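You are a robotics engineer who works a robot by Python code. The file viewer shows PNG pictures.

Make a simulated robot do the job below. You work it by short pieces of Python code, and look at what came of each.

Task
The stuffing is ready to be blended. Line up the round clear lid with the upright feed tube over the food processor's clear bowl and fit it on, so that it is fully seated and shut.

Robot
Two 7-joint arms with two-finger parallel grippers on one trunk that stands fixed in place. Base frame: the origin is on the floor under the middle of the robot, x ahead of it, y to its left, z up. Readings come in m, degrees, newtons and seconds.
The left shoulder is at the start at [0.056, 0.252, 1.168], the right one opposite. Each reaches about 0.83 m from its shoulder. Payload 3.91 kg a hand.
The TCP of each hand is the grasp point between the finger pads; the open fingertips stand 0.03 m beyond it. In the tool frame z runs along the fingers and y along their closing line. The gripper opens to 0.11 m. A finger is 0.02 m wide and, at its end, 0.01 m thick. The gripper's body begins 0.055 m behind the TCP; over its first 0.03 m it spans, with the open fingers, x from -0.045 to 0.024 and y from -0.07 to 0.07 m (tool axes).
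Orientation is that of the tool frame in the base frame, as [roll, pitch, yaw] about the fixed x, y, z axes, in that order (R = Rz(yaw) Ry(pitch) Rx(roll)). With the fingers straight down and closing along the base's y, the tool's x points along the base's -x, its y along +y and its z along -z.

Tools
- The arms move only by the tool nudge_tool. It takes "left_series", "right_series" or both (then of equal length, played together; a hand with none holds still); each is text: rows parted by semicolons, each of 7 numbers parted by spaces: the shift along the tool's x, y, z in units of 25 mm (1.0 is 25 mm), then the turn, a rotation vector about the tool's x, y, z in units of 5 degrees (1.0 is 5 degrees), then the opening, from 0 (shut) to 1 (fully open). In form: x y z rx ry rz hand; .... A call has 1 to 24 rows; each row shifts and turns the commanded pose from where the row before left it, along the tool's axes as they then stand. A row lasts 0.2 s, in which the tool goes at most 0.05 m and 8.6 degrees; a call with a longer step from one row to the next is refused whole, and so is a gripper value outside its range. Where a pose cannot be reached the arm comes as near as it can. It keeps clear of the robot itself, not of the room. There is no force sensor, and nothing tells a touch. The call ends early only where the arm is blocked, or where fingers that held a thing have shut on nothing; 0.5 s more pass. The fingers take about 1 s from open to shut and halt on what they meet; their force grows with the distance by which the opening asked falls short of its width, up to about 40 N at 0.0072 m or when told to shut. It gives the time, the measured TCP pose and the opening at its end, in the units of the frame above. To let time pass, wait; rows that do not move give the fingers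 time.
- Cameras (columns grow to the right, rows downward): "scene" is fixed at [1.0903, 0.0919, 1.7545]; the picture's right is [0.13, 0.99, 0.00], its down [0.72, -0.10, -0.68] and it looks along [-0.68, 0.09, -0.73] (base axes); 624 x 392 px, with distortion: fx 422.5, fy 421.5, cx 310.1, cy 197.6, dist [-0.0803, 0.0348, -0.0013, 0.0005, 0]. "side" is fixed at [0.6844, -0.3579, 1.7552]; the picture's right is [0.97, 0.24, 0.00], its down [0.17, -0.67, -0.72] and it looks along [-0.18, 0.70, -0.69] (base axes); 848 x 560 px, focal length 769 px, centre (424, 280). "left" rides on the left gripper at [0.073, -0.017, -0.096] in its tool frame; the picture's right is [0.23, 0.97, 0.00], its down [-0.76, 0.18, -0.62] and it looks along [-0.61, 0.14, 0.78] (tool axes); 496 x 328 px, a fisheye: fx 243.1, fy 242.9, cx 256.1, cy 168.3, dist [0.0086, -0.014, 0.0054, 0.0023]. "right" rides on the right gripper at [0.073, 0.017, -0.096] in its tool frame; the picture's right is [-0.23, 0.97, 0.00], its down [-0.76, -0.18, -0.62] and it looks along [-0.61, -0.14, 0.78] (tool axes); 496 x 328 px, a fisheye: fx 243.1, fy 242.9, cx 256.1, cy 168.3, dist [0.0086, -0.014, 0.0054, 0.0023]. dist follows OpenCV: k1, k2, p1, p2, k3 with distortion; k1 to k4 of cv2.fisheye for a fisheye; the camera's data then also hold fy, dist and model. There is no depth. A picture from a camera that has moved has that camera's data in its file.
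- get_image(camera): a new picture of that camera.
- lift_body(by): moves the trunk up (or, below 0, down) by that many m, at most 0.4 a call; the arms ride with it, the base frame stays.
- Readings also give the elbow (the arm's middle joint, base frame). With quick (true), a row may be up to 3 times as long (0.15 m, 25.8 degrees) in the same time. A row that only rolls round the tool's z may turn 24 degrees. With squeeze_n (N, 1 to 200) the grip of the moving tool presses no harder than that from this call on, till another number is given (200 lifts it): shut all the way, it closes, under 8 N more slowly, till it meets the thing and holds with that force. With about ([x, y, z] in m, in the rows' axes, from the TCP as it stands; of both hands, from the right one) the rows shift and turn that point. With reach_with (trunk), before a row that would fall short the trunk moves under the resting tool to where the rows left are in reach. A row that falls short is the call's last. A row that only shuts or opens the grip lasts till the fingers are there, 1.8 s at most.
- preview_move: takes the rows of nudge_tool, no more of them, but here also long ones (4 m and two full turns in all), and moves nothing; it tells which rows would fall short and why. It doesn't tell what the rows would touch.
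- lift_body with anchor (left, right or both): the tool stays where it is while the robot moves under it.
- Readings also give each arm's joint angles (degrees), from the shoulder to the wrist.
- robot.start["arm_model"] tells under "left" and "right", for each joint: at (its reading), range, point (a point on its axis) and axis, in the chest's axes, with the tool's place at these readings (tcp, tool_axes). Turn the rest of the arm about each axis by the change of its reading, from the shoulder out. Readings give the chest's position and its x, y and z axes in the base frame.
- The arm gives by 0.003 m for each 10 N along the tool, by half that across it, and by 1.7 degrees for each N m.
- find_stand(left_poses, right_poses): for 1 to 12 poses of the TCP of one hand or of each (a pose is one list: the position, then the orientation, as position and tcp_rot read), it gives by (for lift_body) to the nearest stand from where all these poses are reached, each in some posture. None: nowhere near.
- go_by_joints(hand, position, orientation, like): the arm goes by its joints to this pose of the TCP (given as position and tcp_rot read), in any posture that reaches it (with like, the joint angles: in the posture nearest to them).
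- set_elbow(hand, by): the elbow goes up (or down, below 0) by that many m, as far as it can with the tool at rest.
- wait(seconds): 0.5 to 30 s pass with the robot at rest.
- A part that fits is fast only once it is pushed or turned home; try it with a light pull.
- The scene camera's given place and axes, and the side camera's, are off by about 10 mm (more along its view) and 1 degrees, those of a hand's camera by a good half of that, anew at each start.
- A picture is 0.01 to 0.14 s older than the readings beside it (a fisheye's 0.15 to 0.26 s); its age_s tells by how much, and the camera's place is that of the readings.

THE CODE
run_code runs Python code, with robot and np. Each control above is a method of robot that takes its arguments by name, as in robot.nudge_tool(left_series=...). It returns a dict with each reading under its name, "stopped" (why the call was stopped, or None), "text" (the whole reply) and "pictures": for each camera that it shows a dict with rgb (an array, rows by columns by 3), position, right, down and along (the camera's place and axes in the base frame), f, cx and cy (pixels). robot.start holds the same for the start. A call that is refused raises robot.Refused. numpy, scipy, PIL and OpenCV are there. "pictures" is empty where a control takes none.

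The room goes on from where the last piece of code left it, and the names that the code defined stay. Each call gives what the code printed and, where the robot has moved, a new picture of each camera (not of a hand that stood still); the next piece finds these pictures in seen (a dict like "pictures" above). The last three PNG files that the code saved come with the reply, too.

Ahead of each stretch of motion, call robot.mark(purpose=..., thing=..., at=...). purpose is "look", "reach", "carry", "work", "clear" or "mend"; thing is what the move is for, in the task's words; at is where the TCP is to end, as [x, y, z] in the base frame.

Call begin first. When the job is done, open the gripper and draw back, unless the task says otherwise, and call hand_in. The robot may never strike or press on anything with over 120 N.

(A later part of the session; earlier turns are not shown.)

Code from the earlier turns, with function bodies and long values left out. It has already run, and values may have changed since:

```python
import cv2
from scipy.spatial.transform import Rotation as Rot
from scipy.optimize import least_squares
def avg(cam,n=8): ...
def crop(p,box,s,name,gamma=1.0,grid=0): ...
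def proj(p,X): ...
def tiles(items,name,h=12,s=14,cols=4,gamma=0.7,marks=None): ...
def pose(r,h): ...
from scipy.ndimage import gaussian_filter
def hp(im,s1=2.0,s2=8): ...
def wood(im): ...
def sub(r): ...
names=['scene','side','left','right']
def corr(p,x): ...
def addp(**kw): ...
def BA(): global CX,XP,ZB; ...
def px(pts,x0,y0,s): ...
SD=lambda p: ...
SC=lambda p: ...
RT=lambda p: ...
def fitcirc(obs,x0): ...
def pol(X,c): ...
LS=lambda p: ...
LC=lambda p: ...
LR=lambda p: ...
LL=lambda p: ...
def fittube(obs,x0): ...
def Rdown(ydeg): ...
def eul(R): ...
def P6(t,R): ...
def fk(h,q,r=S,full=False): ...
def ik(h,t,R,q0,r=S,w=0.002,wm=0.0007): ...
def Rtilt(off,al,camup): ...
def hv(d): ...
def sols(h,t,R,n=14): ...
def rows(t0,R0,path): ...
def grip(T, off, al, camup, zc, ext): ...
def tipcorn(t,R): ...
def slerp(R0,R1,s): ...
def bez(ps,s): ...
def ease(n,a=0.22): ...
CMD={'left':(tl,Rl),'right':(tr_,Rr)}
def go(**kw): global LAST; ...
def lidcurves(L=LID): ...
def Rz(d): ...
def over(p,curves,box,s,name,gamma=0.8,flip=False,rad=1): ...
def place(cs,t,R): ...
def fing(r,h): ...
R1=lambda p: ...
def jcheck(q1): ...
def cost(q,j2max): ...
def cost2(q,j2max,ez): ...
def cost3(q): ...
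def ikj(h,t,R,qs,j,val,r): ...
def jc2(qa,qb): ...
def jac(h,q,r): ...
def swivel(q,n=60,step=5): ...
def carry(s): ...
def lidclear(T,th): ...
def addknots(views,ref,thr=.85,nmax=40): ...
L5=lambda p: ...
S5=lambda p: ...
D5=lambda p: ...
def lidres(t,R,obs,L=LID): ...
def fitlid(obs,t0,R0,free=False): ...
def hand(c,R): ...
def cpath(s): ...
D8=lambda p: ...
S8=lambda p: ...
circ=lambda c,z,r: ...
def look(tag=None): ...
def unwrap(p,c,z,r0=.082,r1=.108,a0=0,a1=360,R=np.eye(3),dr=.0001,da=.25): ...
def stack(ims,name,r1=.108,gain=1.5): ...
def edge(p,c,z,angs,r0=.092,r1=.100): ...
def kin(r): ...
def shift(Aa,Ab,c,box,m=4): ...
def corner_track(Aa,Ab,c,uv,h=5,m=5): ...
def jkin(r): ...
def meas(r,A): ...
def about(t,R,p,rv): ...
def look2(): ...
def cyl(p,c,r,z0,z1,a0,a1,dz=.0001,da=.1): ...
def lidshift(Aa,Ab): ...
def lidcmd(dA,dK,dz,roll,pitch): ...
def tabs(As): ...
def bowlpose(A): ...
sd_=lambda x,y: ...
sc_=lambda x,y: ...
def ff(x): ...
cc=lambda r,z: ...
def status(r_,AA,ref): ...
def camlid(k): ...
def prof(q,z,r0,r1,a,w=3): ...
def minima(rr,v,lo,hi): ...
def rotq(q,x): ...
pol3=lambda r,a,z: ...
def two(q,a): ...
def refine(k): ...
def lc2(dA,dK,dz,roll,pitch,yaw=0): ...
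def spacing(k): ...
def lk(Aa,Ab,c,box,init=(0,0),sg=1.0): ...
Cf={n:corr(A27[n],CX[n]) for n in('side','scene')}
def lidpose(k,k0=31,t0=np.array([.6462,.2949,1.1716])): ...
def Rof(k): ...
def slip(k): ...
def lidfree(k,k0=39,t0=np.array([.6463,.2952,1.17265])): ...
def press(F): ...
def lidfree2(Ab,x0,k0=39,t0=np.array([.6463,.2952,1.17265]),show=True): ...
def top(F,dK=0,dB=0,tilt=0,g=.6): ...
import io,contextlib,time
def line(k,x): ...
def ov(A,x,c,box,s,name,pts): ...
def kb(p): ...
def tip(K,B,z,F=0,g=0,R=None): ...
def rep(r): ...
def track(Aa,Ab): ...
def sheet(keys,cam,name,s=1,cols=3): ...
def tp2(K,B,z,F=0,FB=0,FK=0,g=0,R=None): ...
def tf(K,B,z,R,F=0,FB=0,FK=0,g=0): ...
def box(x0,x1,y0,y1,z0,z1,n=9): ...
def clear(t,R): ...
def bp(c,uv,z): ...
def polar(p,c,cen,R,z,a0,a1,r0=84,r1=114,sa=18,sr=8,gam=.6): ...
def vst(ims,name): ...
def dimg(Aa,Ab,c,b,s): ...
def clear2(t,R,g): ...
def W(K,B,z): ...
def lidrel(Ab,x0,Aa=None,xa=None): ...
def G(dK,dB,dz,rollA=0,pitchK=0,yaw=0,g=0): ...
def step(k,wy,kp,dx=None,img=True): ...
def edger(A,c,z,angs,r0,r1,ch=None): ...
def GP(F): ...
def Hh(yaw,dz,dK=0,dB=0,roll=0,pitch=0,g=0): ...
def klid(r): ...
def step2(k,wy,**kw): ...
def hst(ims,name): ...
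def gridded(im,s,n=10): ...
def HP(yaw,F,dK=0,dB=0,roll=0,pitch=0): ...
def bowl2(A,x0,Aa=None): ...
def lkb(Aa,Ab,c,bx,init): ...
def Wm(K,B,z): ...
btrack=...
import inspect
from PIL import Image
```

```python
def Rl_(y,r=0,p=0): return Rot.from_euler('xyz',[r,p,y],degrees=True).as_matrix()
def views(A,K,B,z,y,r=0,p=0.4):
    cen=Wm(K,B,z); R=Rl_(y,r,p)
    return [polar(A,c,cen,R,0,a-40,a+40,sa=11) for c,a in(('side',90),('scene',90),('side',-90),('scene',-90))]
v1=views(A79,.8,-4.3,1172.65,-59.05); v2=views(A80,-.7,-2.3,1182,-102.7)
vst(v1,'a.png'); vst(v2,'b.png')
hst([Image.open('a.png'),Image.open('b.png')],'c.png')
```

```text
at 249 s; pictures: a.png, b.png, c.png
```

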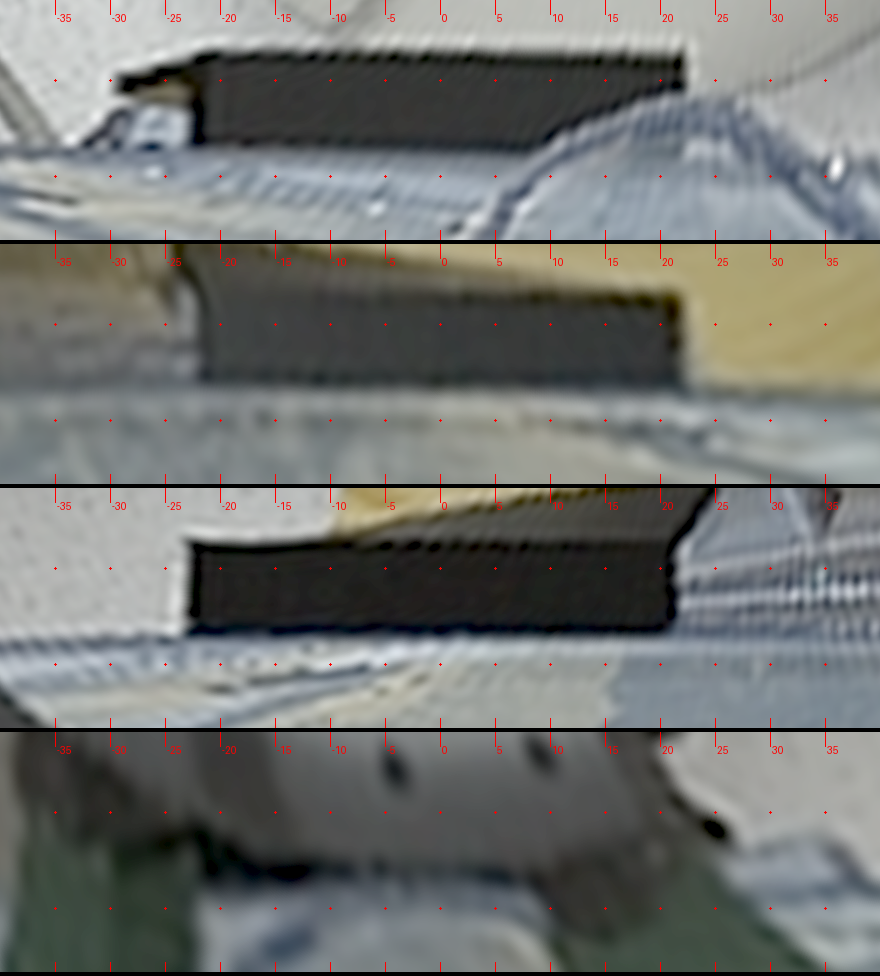

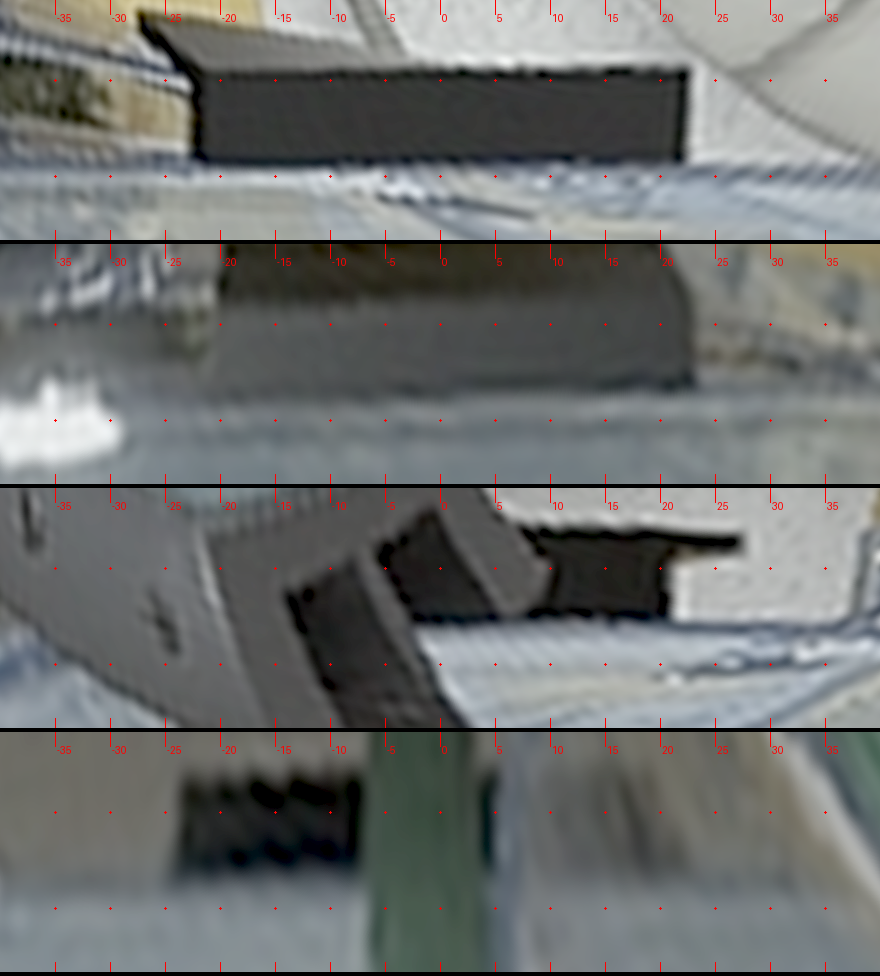

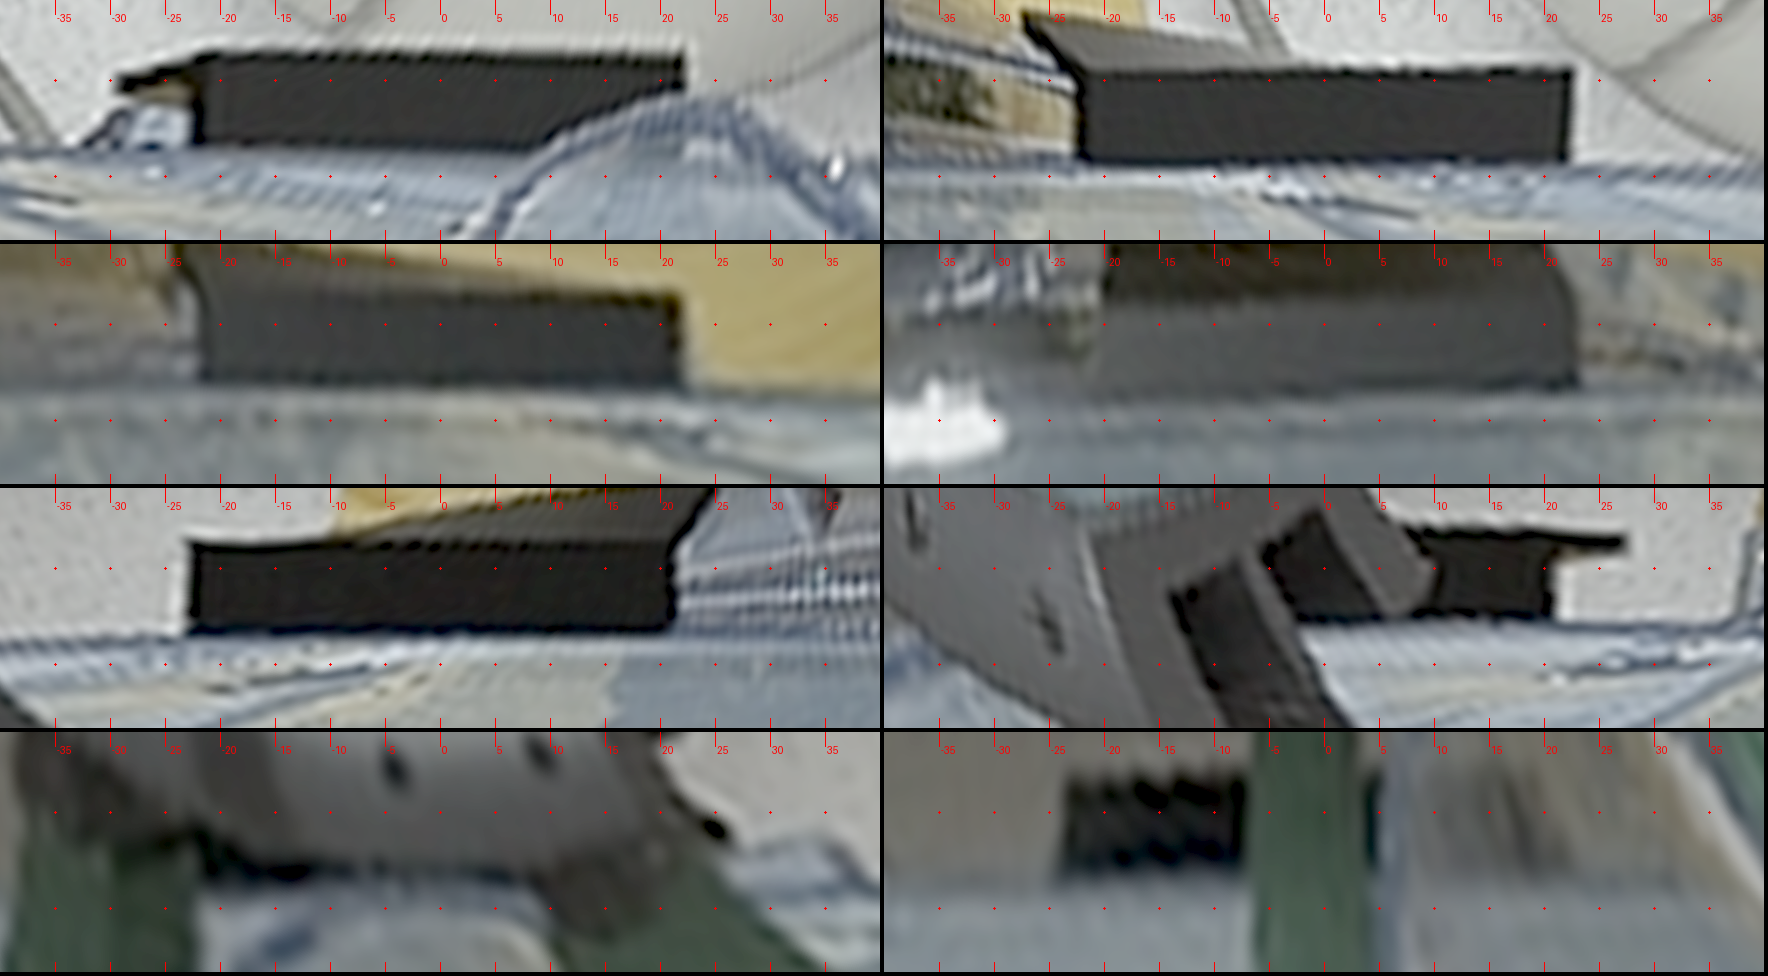

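```python
def tabfit(P,obs,prior):
    K,B,z,y,r,p=P; cen=Wm(K,B,z); R=Rl_(y,r,p); pan=[('side',90),('scene',90),('side',-90),('scene',-90)]; O=[]
    for i,kind,a,v in obs:
        c,a0=pan[i]
        if kind=='e': ang=v/11-40; rr=101
        else: ang=a; rr=114-v/8
        X=cen+R@np.array([rr*np.cos(np.radians(a0+ang)),rr*np.sin(np.radians(a0+ang)),0]); O.append((c,a0,kind,a,X))
    def res(x):
        cen=Wm(*x[:3]); R=Rl_(*x[3:]); out=[]
        for c,a0,kind,a,X in O:
            o=np.array(Cf[c]['position'])*1000; d=X-o; s=((cen-o)@R[:,2])/(d@R[:,2]); q=R.T@(o+s*d-cen)
            if kind=='e': out.append(np.radians(np.degrees(np.arctan2(q[1],q[0]))-a0-a*22.2)*101)
            else: out.append(np.hypot(*q[:2])-(95.8 if kind=='i' else 107.6))
        return np.r_[out,(x[2]-prior[0])*.3,(x[4]-prior[1])*.8,(x[5]-prior[2])*.8]
    s=least_squares(res,P); print('K,B,z,yaw,roll,pitch',np.round(s.x,2),'rms',np.std(s.fun).round(2)); return s.x
tabfit((.8,-4.3,1172.65,-59.05,0,.4),[(0,'o',-15,51),(0,'o',20,50),(0,'i',-18,147),(0,'i',5,148),(0,'e',-1,192),(0,'e',1,686),(1,'i',-18,144),(1,'i',20,146),(1,'o',18,47),(1,'e',-1,199),(1,'e',1,684),(2,'o',-18,53),(2,'o',10,54),(2,'i',-20,146),(2,'i',15,144),(2,'e',-1,188),(2,'e',1,677)],(1172.65,0,.4))
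tabfit((-.7,-2.3,1182,-102.7,0,.4),[(0,'o',-15,69),(0,'o',20,68),(0,'i',-20,163),(0,'i',20,163),(0,'e',-1,193),(0,'e',1,690),(1,'i',-18,154),(1,'i',20,144),(1,'o',-15,60),(1,'o',20,48),(1,'e',-1,213),(1,'e',1,697),(2,'o',10,38),(2,'o',20,42),(2,'i',12,130),(2,'e',1,671),(3,'o',-15,41),(3,'i',-15,140),(3,'e',-1,178)],(1181.5,-.2,-.1))
```

```text
K,B,z,yaw,roll,pitch [   0.1    -4.   1172.42  -59.28   -0.1     0.62] rms 0.24
K,B,z,yaw,roll,pitch [  -4.71   -0.96 1179.51 -102.77   -0.29    0.22] rms 0.31
at 249 s; pictures: none, as the robot has not moved
```

```python
hst([crop(A['right'],(55,150,165,190),16,None,.7).rotate(180).transpose(Image.ROTATE_90) for A in (A76,A80,A79)],'a.png')
Image.open('a.png').transpose(Image.ROTATE_270).save('a.png')
hst([crop(A['left'],(45,10,335,235),3.3,None,.8) for A in (A76,A80)],'b.png')
```

```text
at 249 s; pictures: a.png, b.png
```

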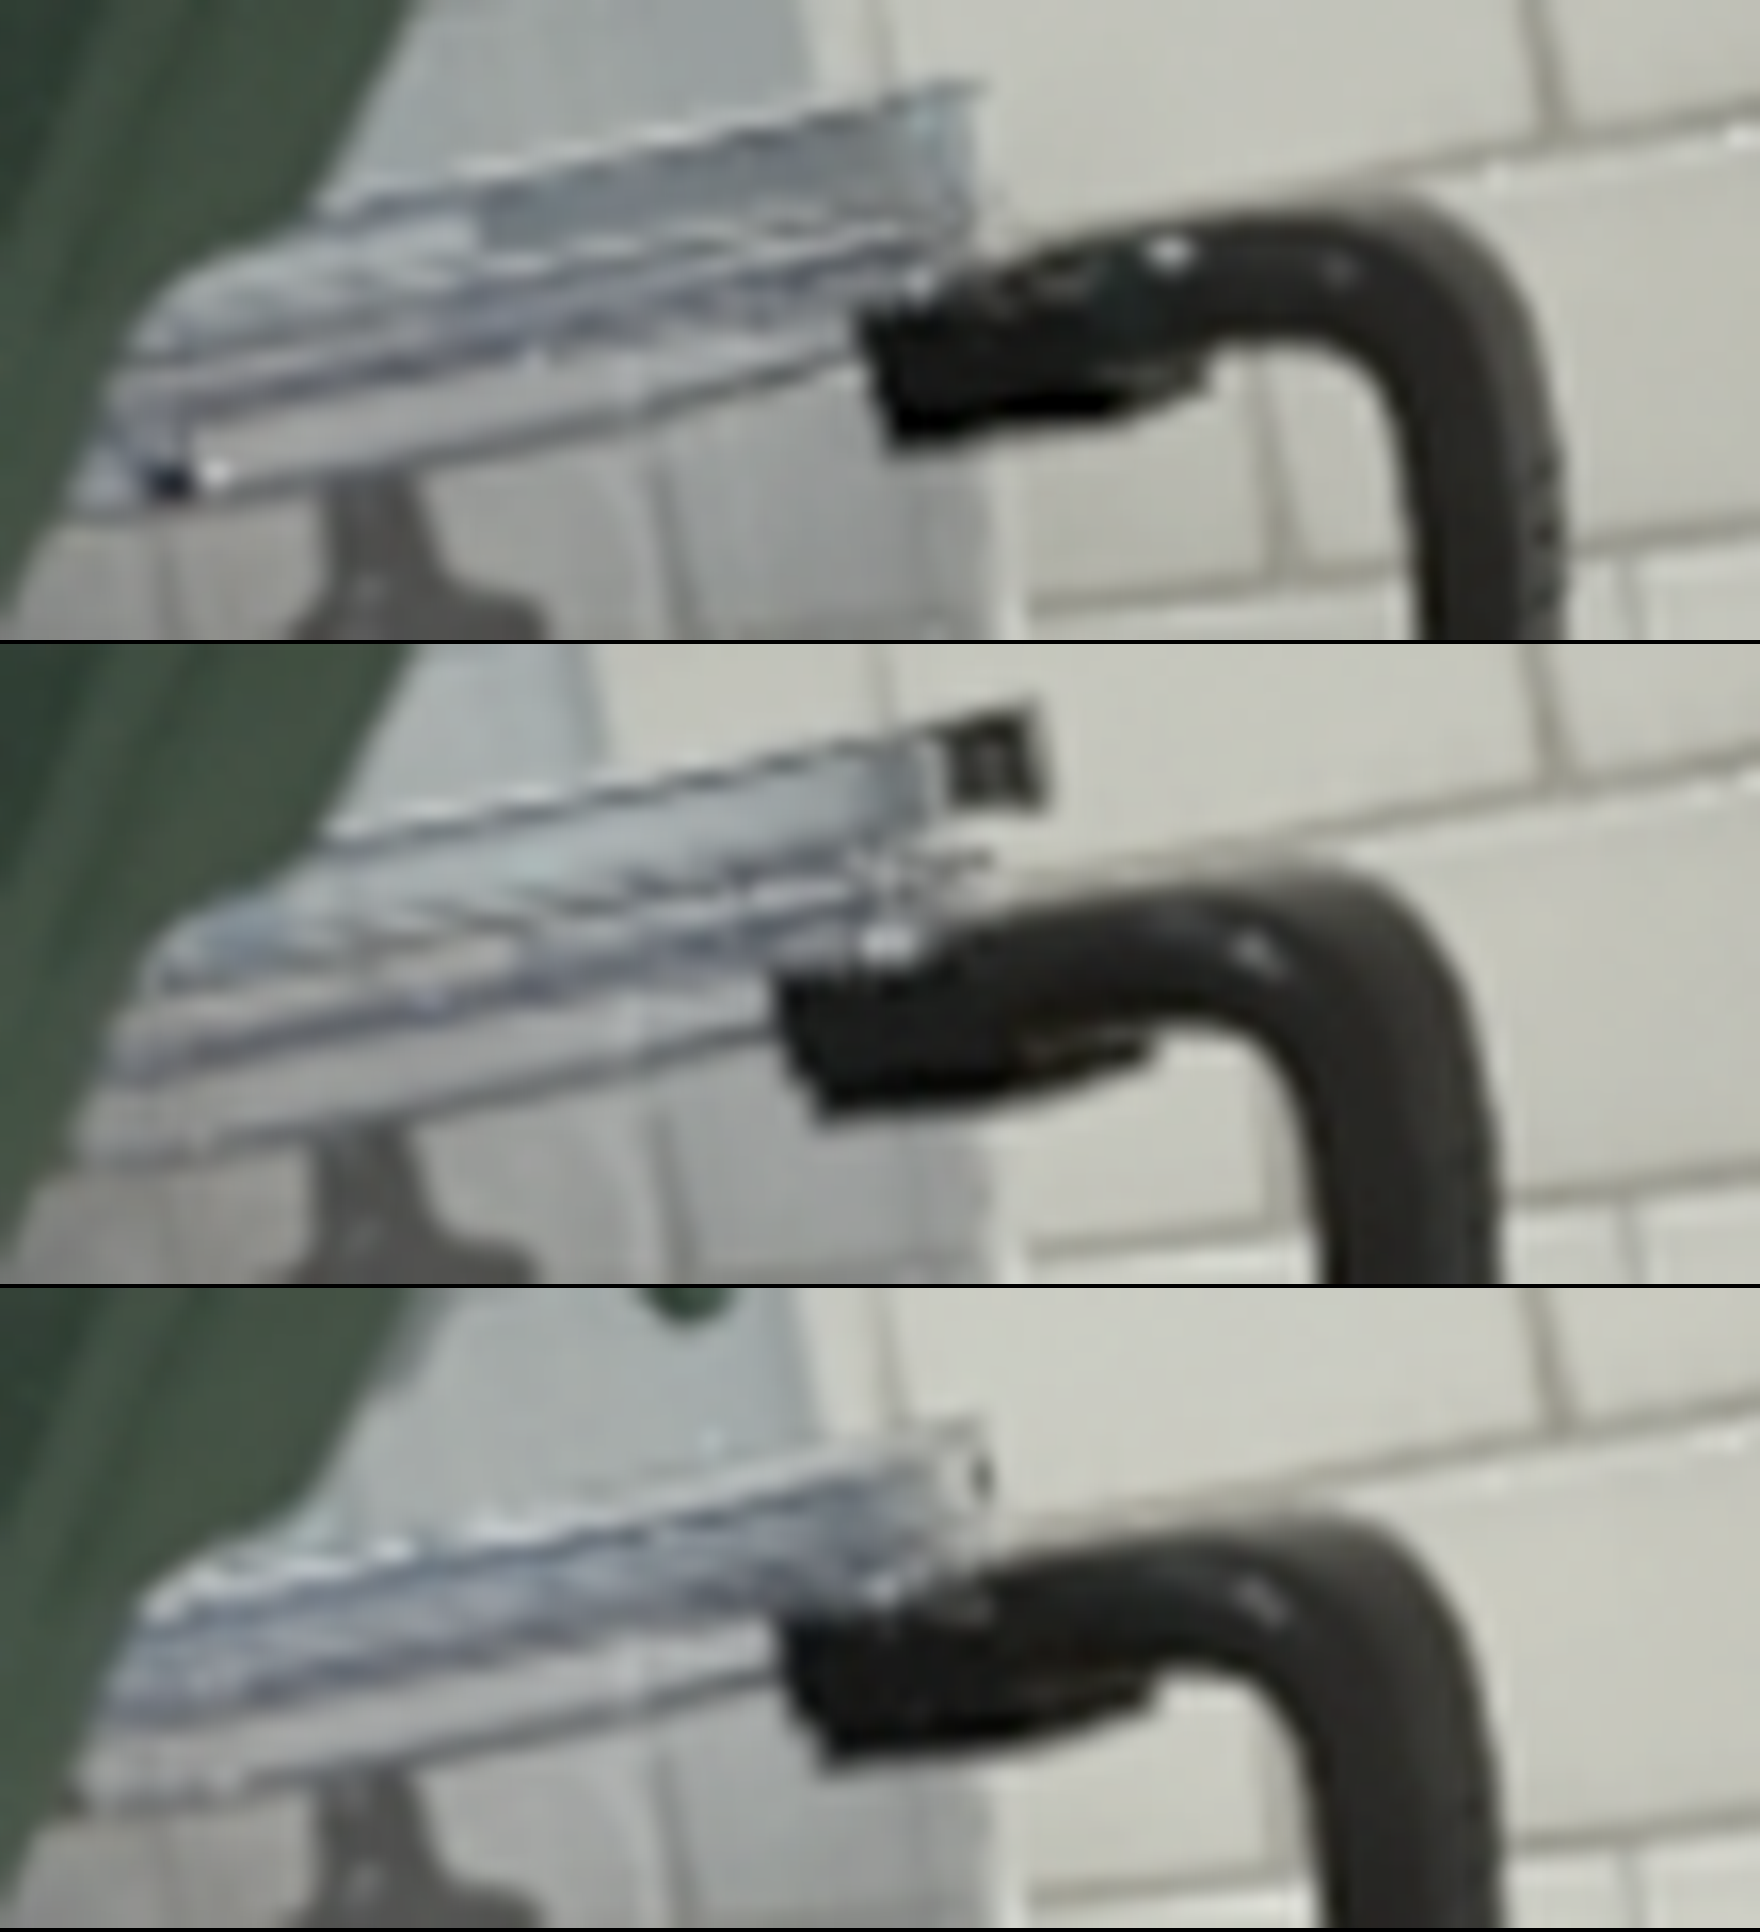

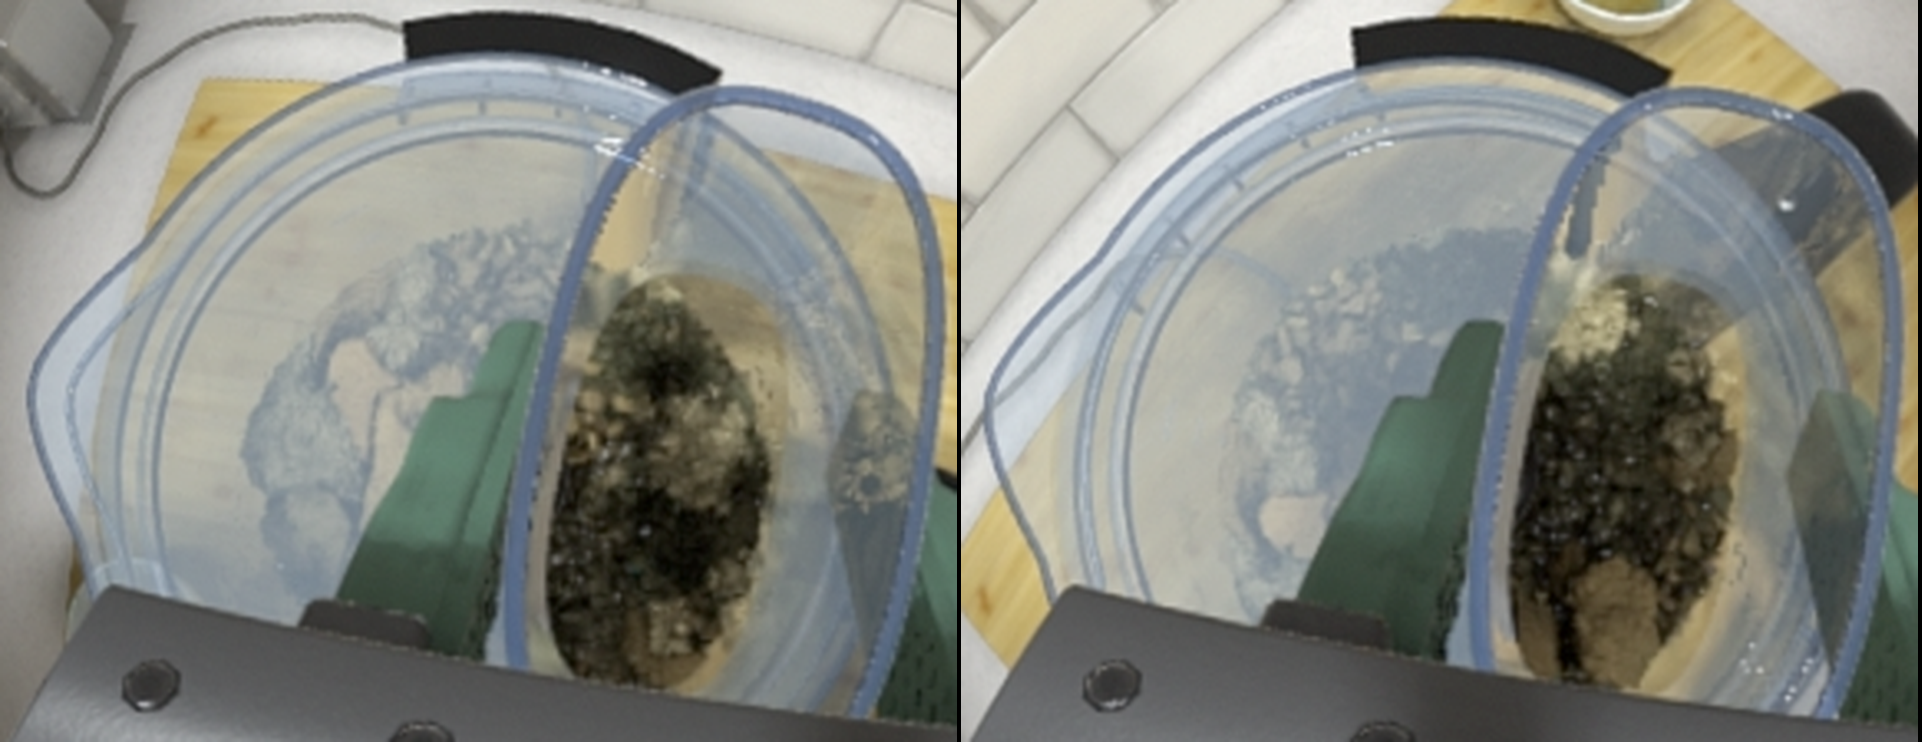

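```python
def step3(k,wy,**kw):
    g=globals()
    with contextlib.redirect_stdout(io.StringIO()): r=go(left=wy,**kw)
    g['r%d'%k]=r; t,R=pose(r,'left'); print(r['text'].split('\n')[0],r['stopped'],'tcp',kb(t),'cmd',kb(CMD['left'][0]),'rot err',np.round(np.degrees(Rot.from_matrix(R@CMD['left'][1].T).as_rotvec()),2),'w',r['left_gripper_width'])
    A={c:avg(c,3 if c=='right' else 1) for c in names}; g['A%d'%k]=A; g['x%d'%k]=klid(r); btrack(A80,A); return A
p=Hh(-58,11,5.2,-5.6,.3,.4)
robot.mark(purpose='carry',thing='round clear lid',at=[float(v) for v in p[0]])
A=step3(81,[Hh(-58,11.7,3.1,-3.8,.15,.2),p,p])
hst([crop(a['left'],(45,10,335,235),3.3,None,.8) for a in (A76,A)],'b.png')
vst(views(A,.4,-4.5,1180.5,-102.7),'a.png')
```

```text
time: 250.0 None tcp [  20.6  -49.4 1229.2] cmd [  21.   -49.  1229.1] rot err [-0.21  0.01 -0.21] w 0.0516
  kin K,B,z [ 3.8  -6.6   8.75] rpy [   0.15    0.32 -104.19]
  kin K,B,z [ 4.9  -4.4   6.05] rpy [   0.1     0.29 -104.06]
bowl: ('handle', [-0.01, 0.01]) ('lug', [-0.07, -0.28]) ('screw', [-0.0, -0.0]) ('knob', [0.81, 0.76]) ('handle', [0.02, 0.05])
at 250 s; pictures: scene, left, side, b.png, a.png
```

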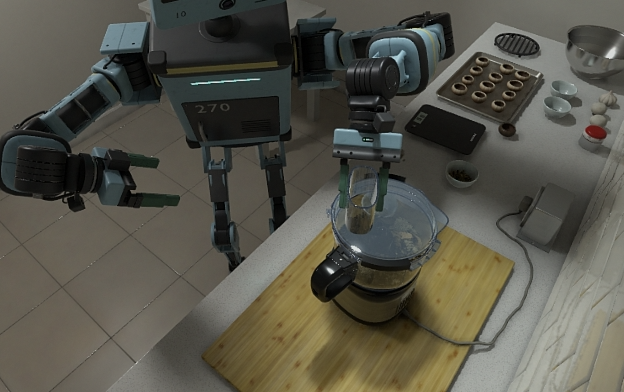

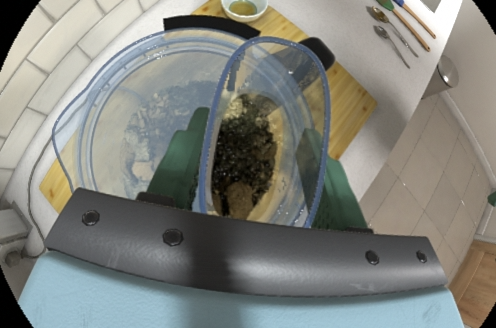

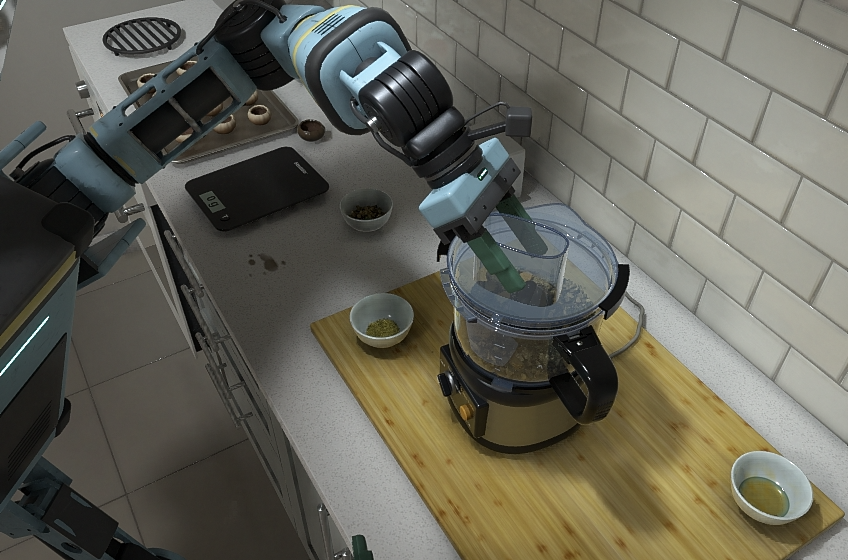

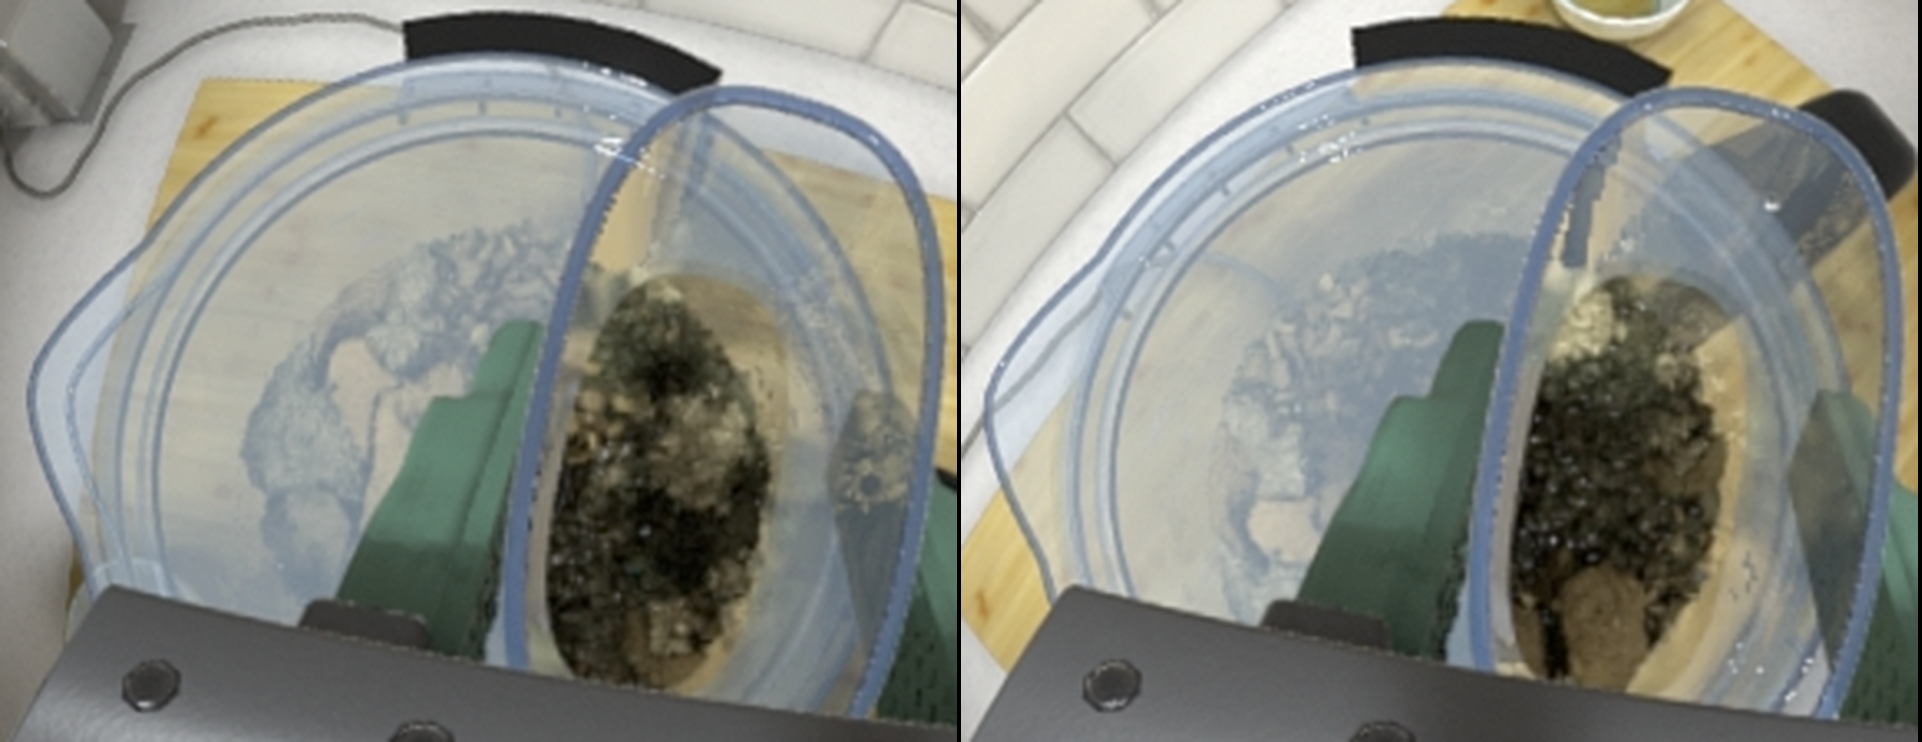

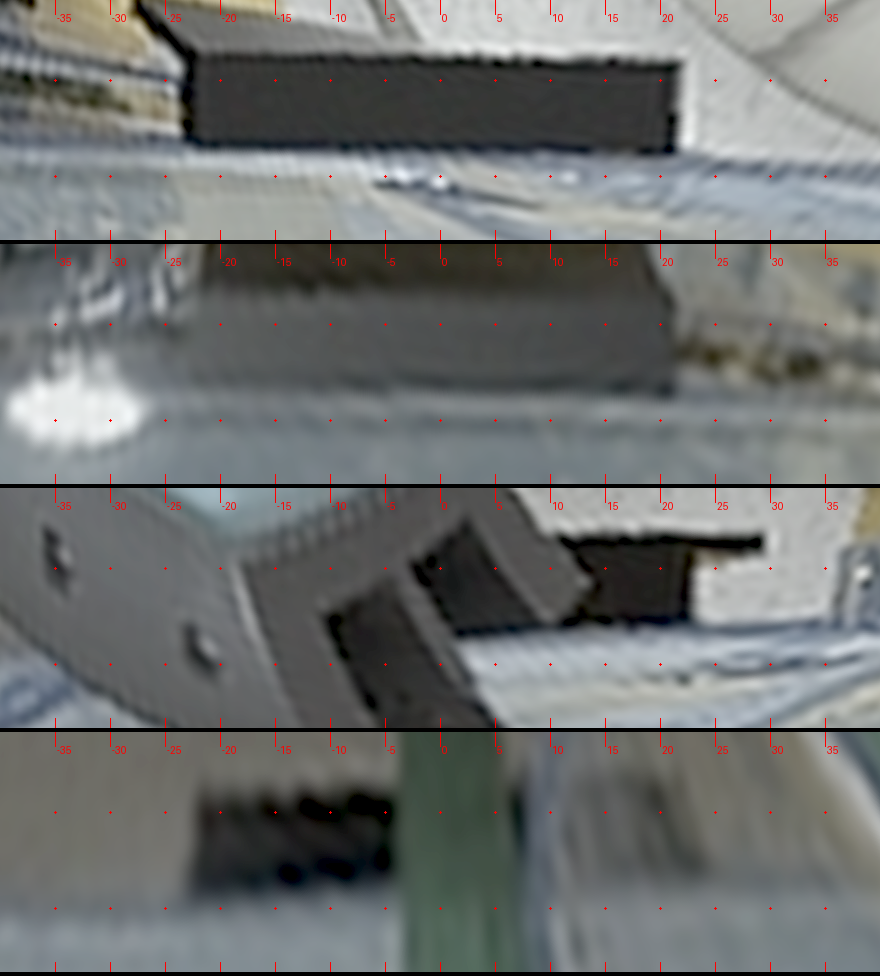

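```python
tabfit((.4,-4.5,1180.5,-102.7,0,.4),[(0,'o',-15,54),(0,'o',20,61),(0,'i',-20,147),(0,'i',20,155),(0,'e',-1,183),(0,'e',1,678),(1,'i',-18,147),(1,'i',20,150),(1,'o',-15,49),(1,'o',15,52),(1,'e',1,675),(2,'o',12,48),(2,'o',20,46),(2,'i',17,136),(2,'e',1,692),(3,'o',-15,58),(3,'i',-15,158),(3,'e',-1,194)],(1180,.1,.3))
def ringsL(A,name=None):
    im=A['left']['flt'][...,0]; out=[]; ims=[]
    # unwrap about an ellipse that follows the skirt line in the hand camera
    a=np.radians(np.arange(75,200,.15)); s=np.arange(16,-16,-.125); Aa,S=np.meshgrid(a,s)
    U=195+(108+S)*np.cos(Aa); V=152-(107+S)*np.sin(Aa)
    q=cv2.remap(im.astype(np.float32),U.astype(np.float32),V.astype(np.float32),cv2.INTER_CUBIC); q=gaussian_filter(q,(1,8))
    from scipy.signal import find_peaks
    for d in (84,92,115,135,150,165,180,190):
        pr=q[:,int((d-75)/.15)]; pk,pp=find_peaks(-pr,prominence=4); out.append((d,np.round(s[pk],1).tolist()))
    print(out); return Image.fromarray(np.clip((q-90)*2.5,0,255).astype(np.uint8)).convert('RGB')
vst([ringsL(a) for a in (A76,A81,A77,A79)],'a.png')
```

```text
K,B,z,yaw,roll,pitch [  -0.01   -5.31 1179.28 -103.05    0.26    0.43] rms 0.28
[(84, [13.0, 6.2, -0.2, -4.9]), (92, [12.9, 6.4, 0.1, -4.9]), (115, [6.2, -0.8, -5.4]), (135, [6.1, -0.9, -5.5]), (150, [6.2, -1.1, -5.5]), (165, [6.4, -0.8, -5.2]), (180, [13.9, 6.9, -0.5, -4.5]), (190, [13.9, 7.5, -4.0])]
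[(84, [4.8, -0.6, -5.5]), (92, [4.8, -0.8, -5.4]), (115, [12.8, 8.4, 5.2, -0.2, -5.0]), (135, [12.1, 5.6, -0.5, -5.0]), (150, [13.1, 5.9, 0.0, -4.6]), (165, [6.6, 0.5, -4.1]), (180, [7.5, 1.1, -3.5]), (190, [8.1, 1.9, -2.9])]
[(84, [12.5, 5.5, -1.4, -13.1]), (92, [13.0, 5.8, -1.1]), (115, [11.0, 6.1, -1.1]), (135, [11.0, 6.4, -1.0]), (150, [13.5, 6.5, -0.6]), (165, [6.8, -0.1]), (180, [14.4, 7.4, 0.5]), (190, [14.4, 7.9, 1.2])]
[(84, [11.6, 9.5, 4.0, -1.2]), (92, [10.1, 4.8, -2.0]), (115, [10.1, 5.1, -2.0]), (135, [10.2, 5.5, -1.8]), (150, [10.6, 6.0, -1.2]), (165, [6.6, 3.5, -0.6]), (180, [7.6, 0.2]), (190, [14.9, 8.0, 1.0])]
at 250 s; pictures: a.png
```

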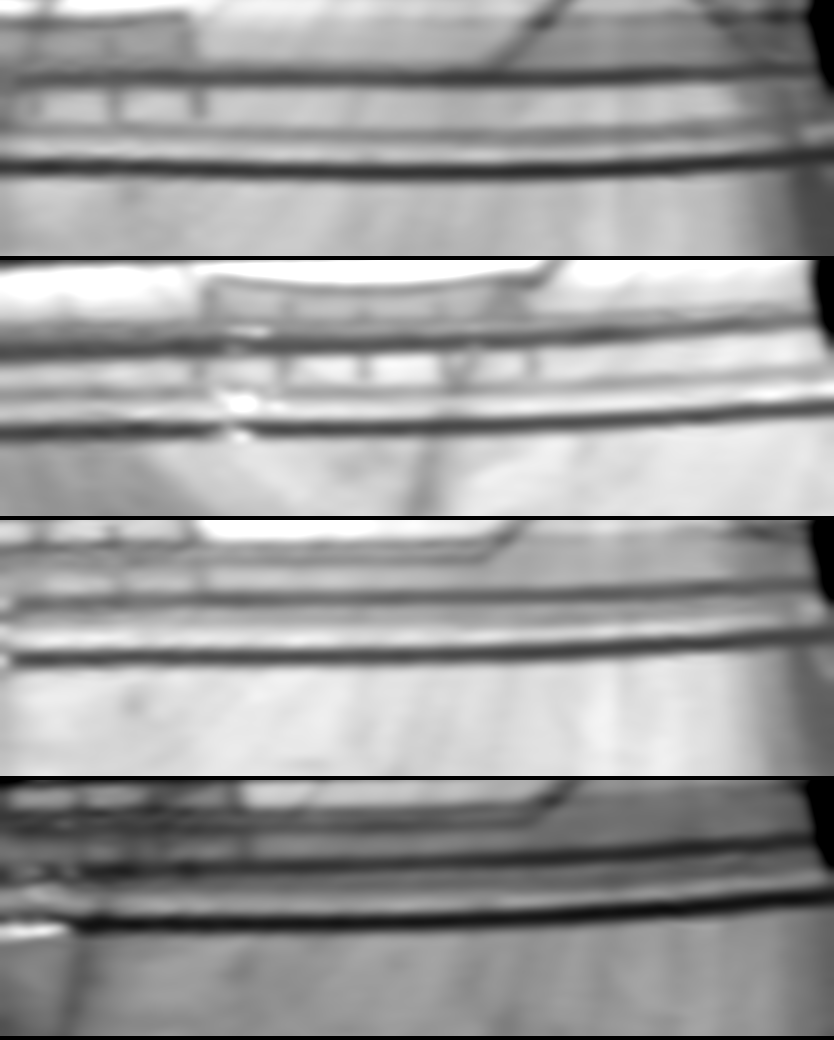

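```python
H2=lambda dz,dK=0,dB=0,roll=0,pitch=0,yaw=-58,g=0:Hh(yaw,dz,5.3+dK,-5.4+dB,.2+roll,.4+pitch,g)
robot.mark(purpose='carry',thing='round clear lid',at=[float(v) for v in H2(1)[0]])
A=step3(82,[H2(9),H2(7),H2(5),H2(3),H2(1),H2(1)])
def show(A,P,Ab=None):
    vst(views(A,*P),'a.png')
    hst([crop(A['side'],(430,185,640,355),4.5,None,.75),crop(A['scene'],(320,165,460,275),7,None,.7)],'b.png')
    vst([crop(a['right'],(55,145,205,190),11,None,.7).rotate(180) for a in (Ab or A79,A)],'c.png'); ringsL(A)
show(A,(.1,-4.8,1169.5,-103))
```

```text
time: 251.3 None tcp [  20.7  -49.8 1226.3] cmd [  21.2  -48.7 1219.1] rot err [-0.16 -0.11 -0.25] w 0.0516
  kin K,B,z [ 3.9  -6.9   5.85] rpy [   0.15    0.39 -104.22]
  kin K,B,z [ 5.3  -4.6   1.95] rpy [  -0.05    0.34 -104.2 ]
bowl: ('handle', [-0.04, -0.01]) ('lug', [-0.03, -0.29]) ('screw', [-0.02, -0.01]) ('knob', [0.96, 0.7]) ('handle', [0.01, 0.05])
[(84, [7.8, 4.4, 0.8, -4.0]), (92, [8.2, 4.6, 1.1, -3.6]), (115, [8.6, 4.1, -2.2]), (135, [9.6, 5.4, 2.4, -2.0]), (150, [12.6, 9.5, 5.9, 3.0, -1.5]), (165, [11.0, 6.6, -0.8]), (180, [11.4, 7.6, 5.0, -0.2]), (190, [12.1, 8.1, 0.5])]
at 251 s; pictures: scene, left, side, a.png, b.png, c.png
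```

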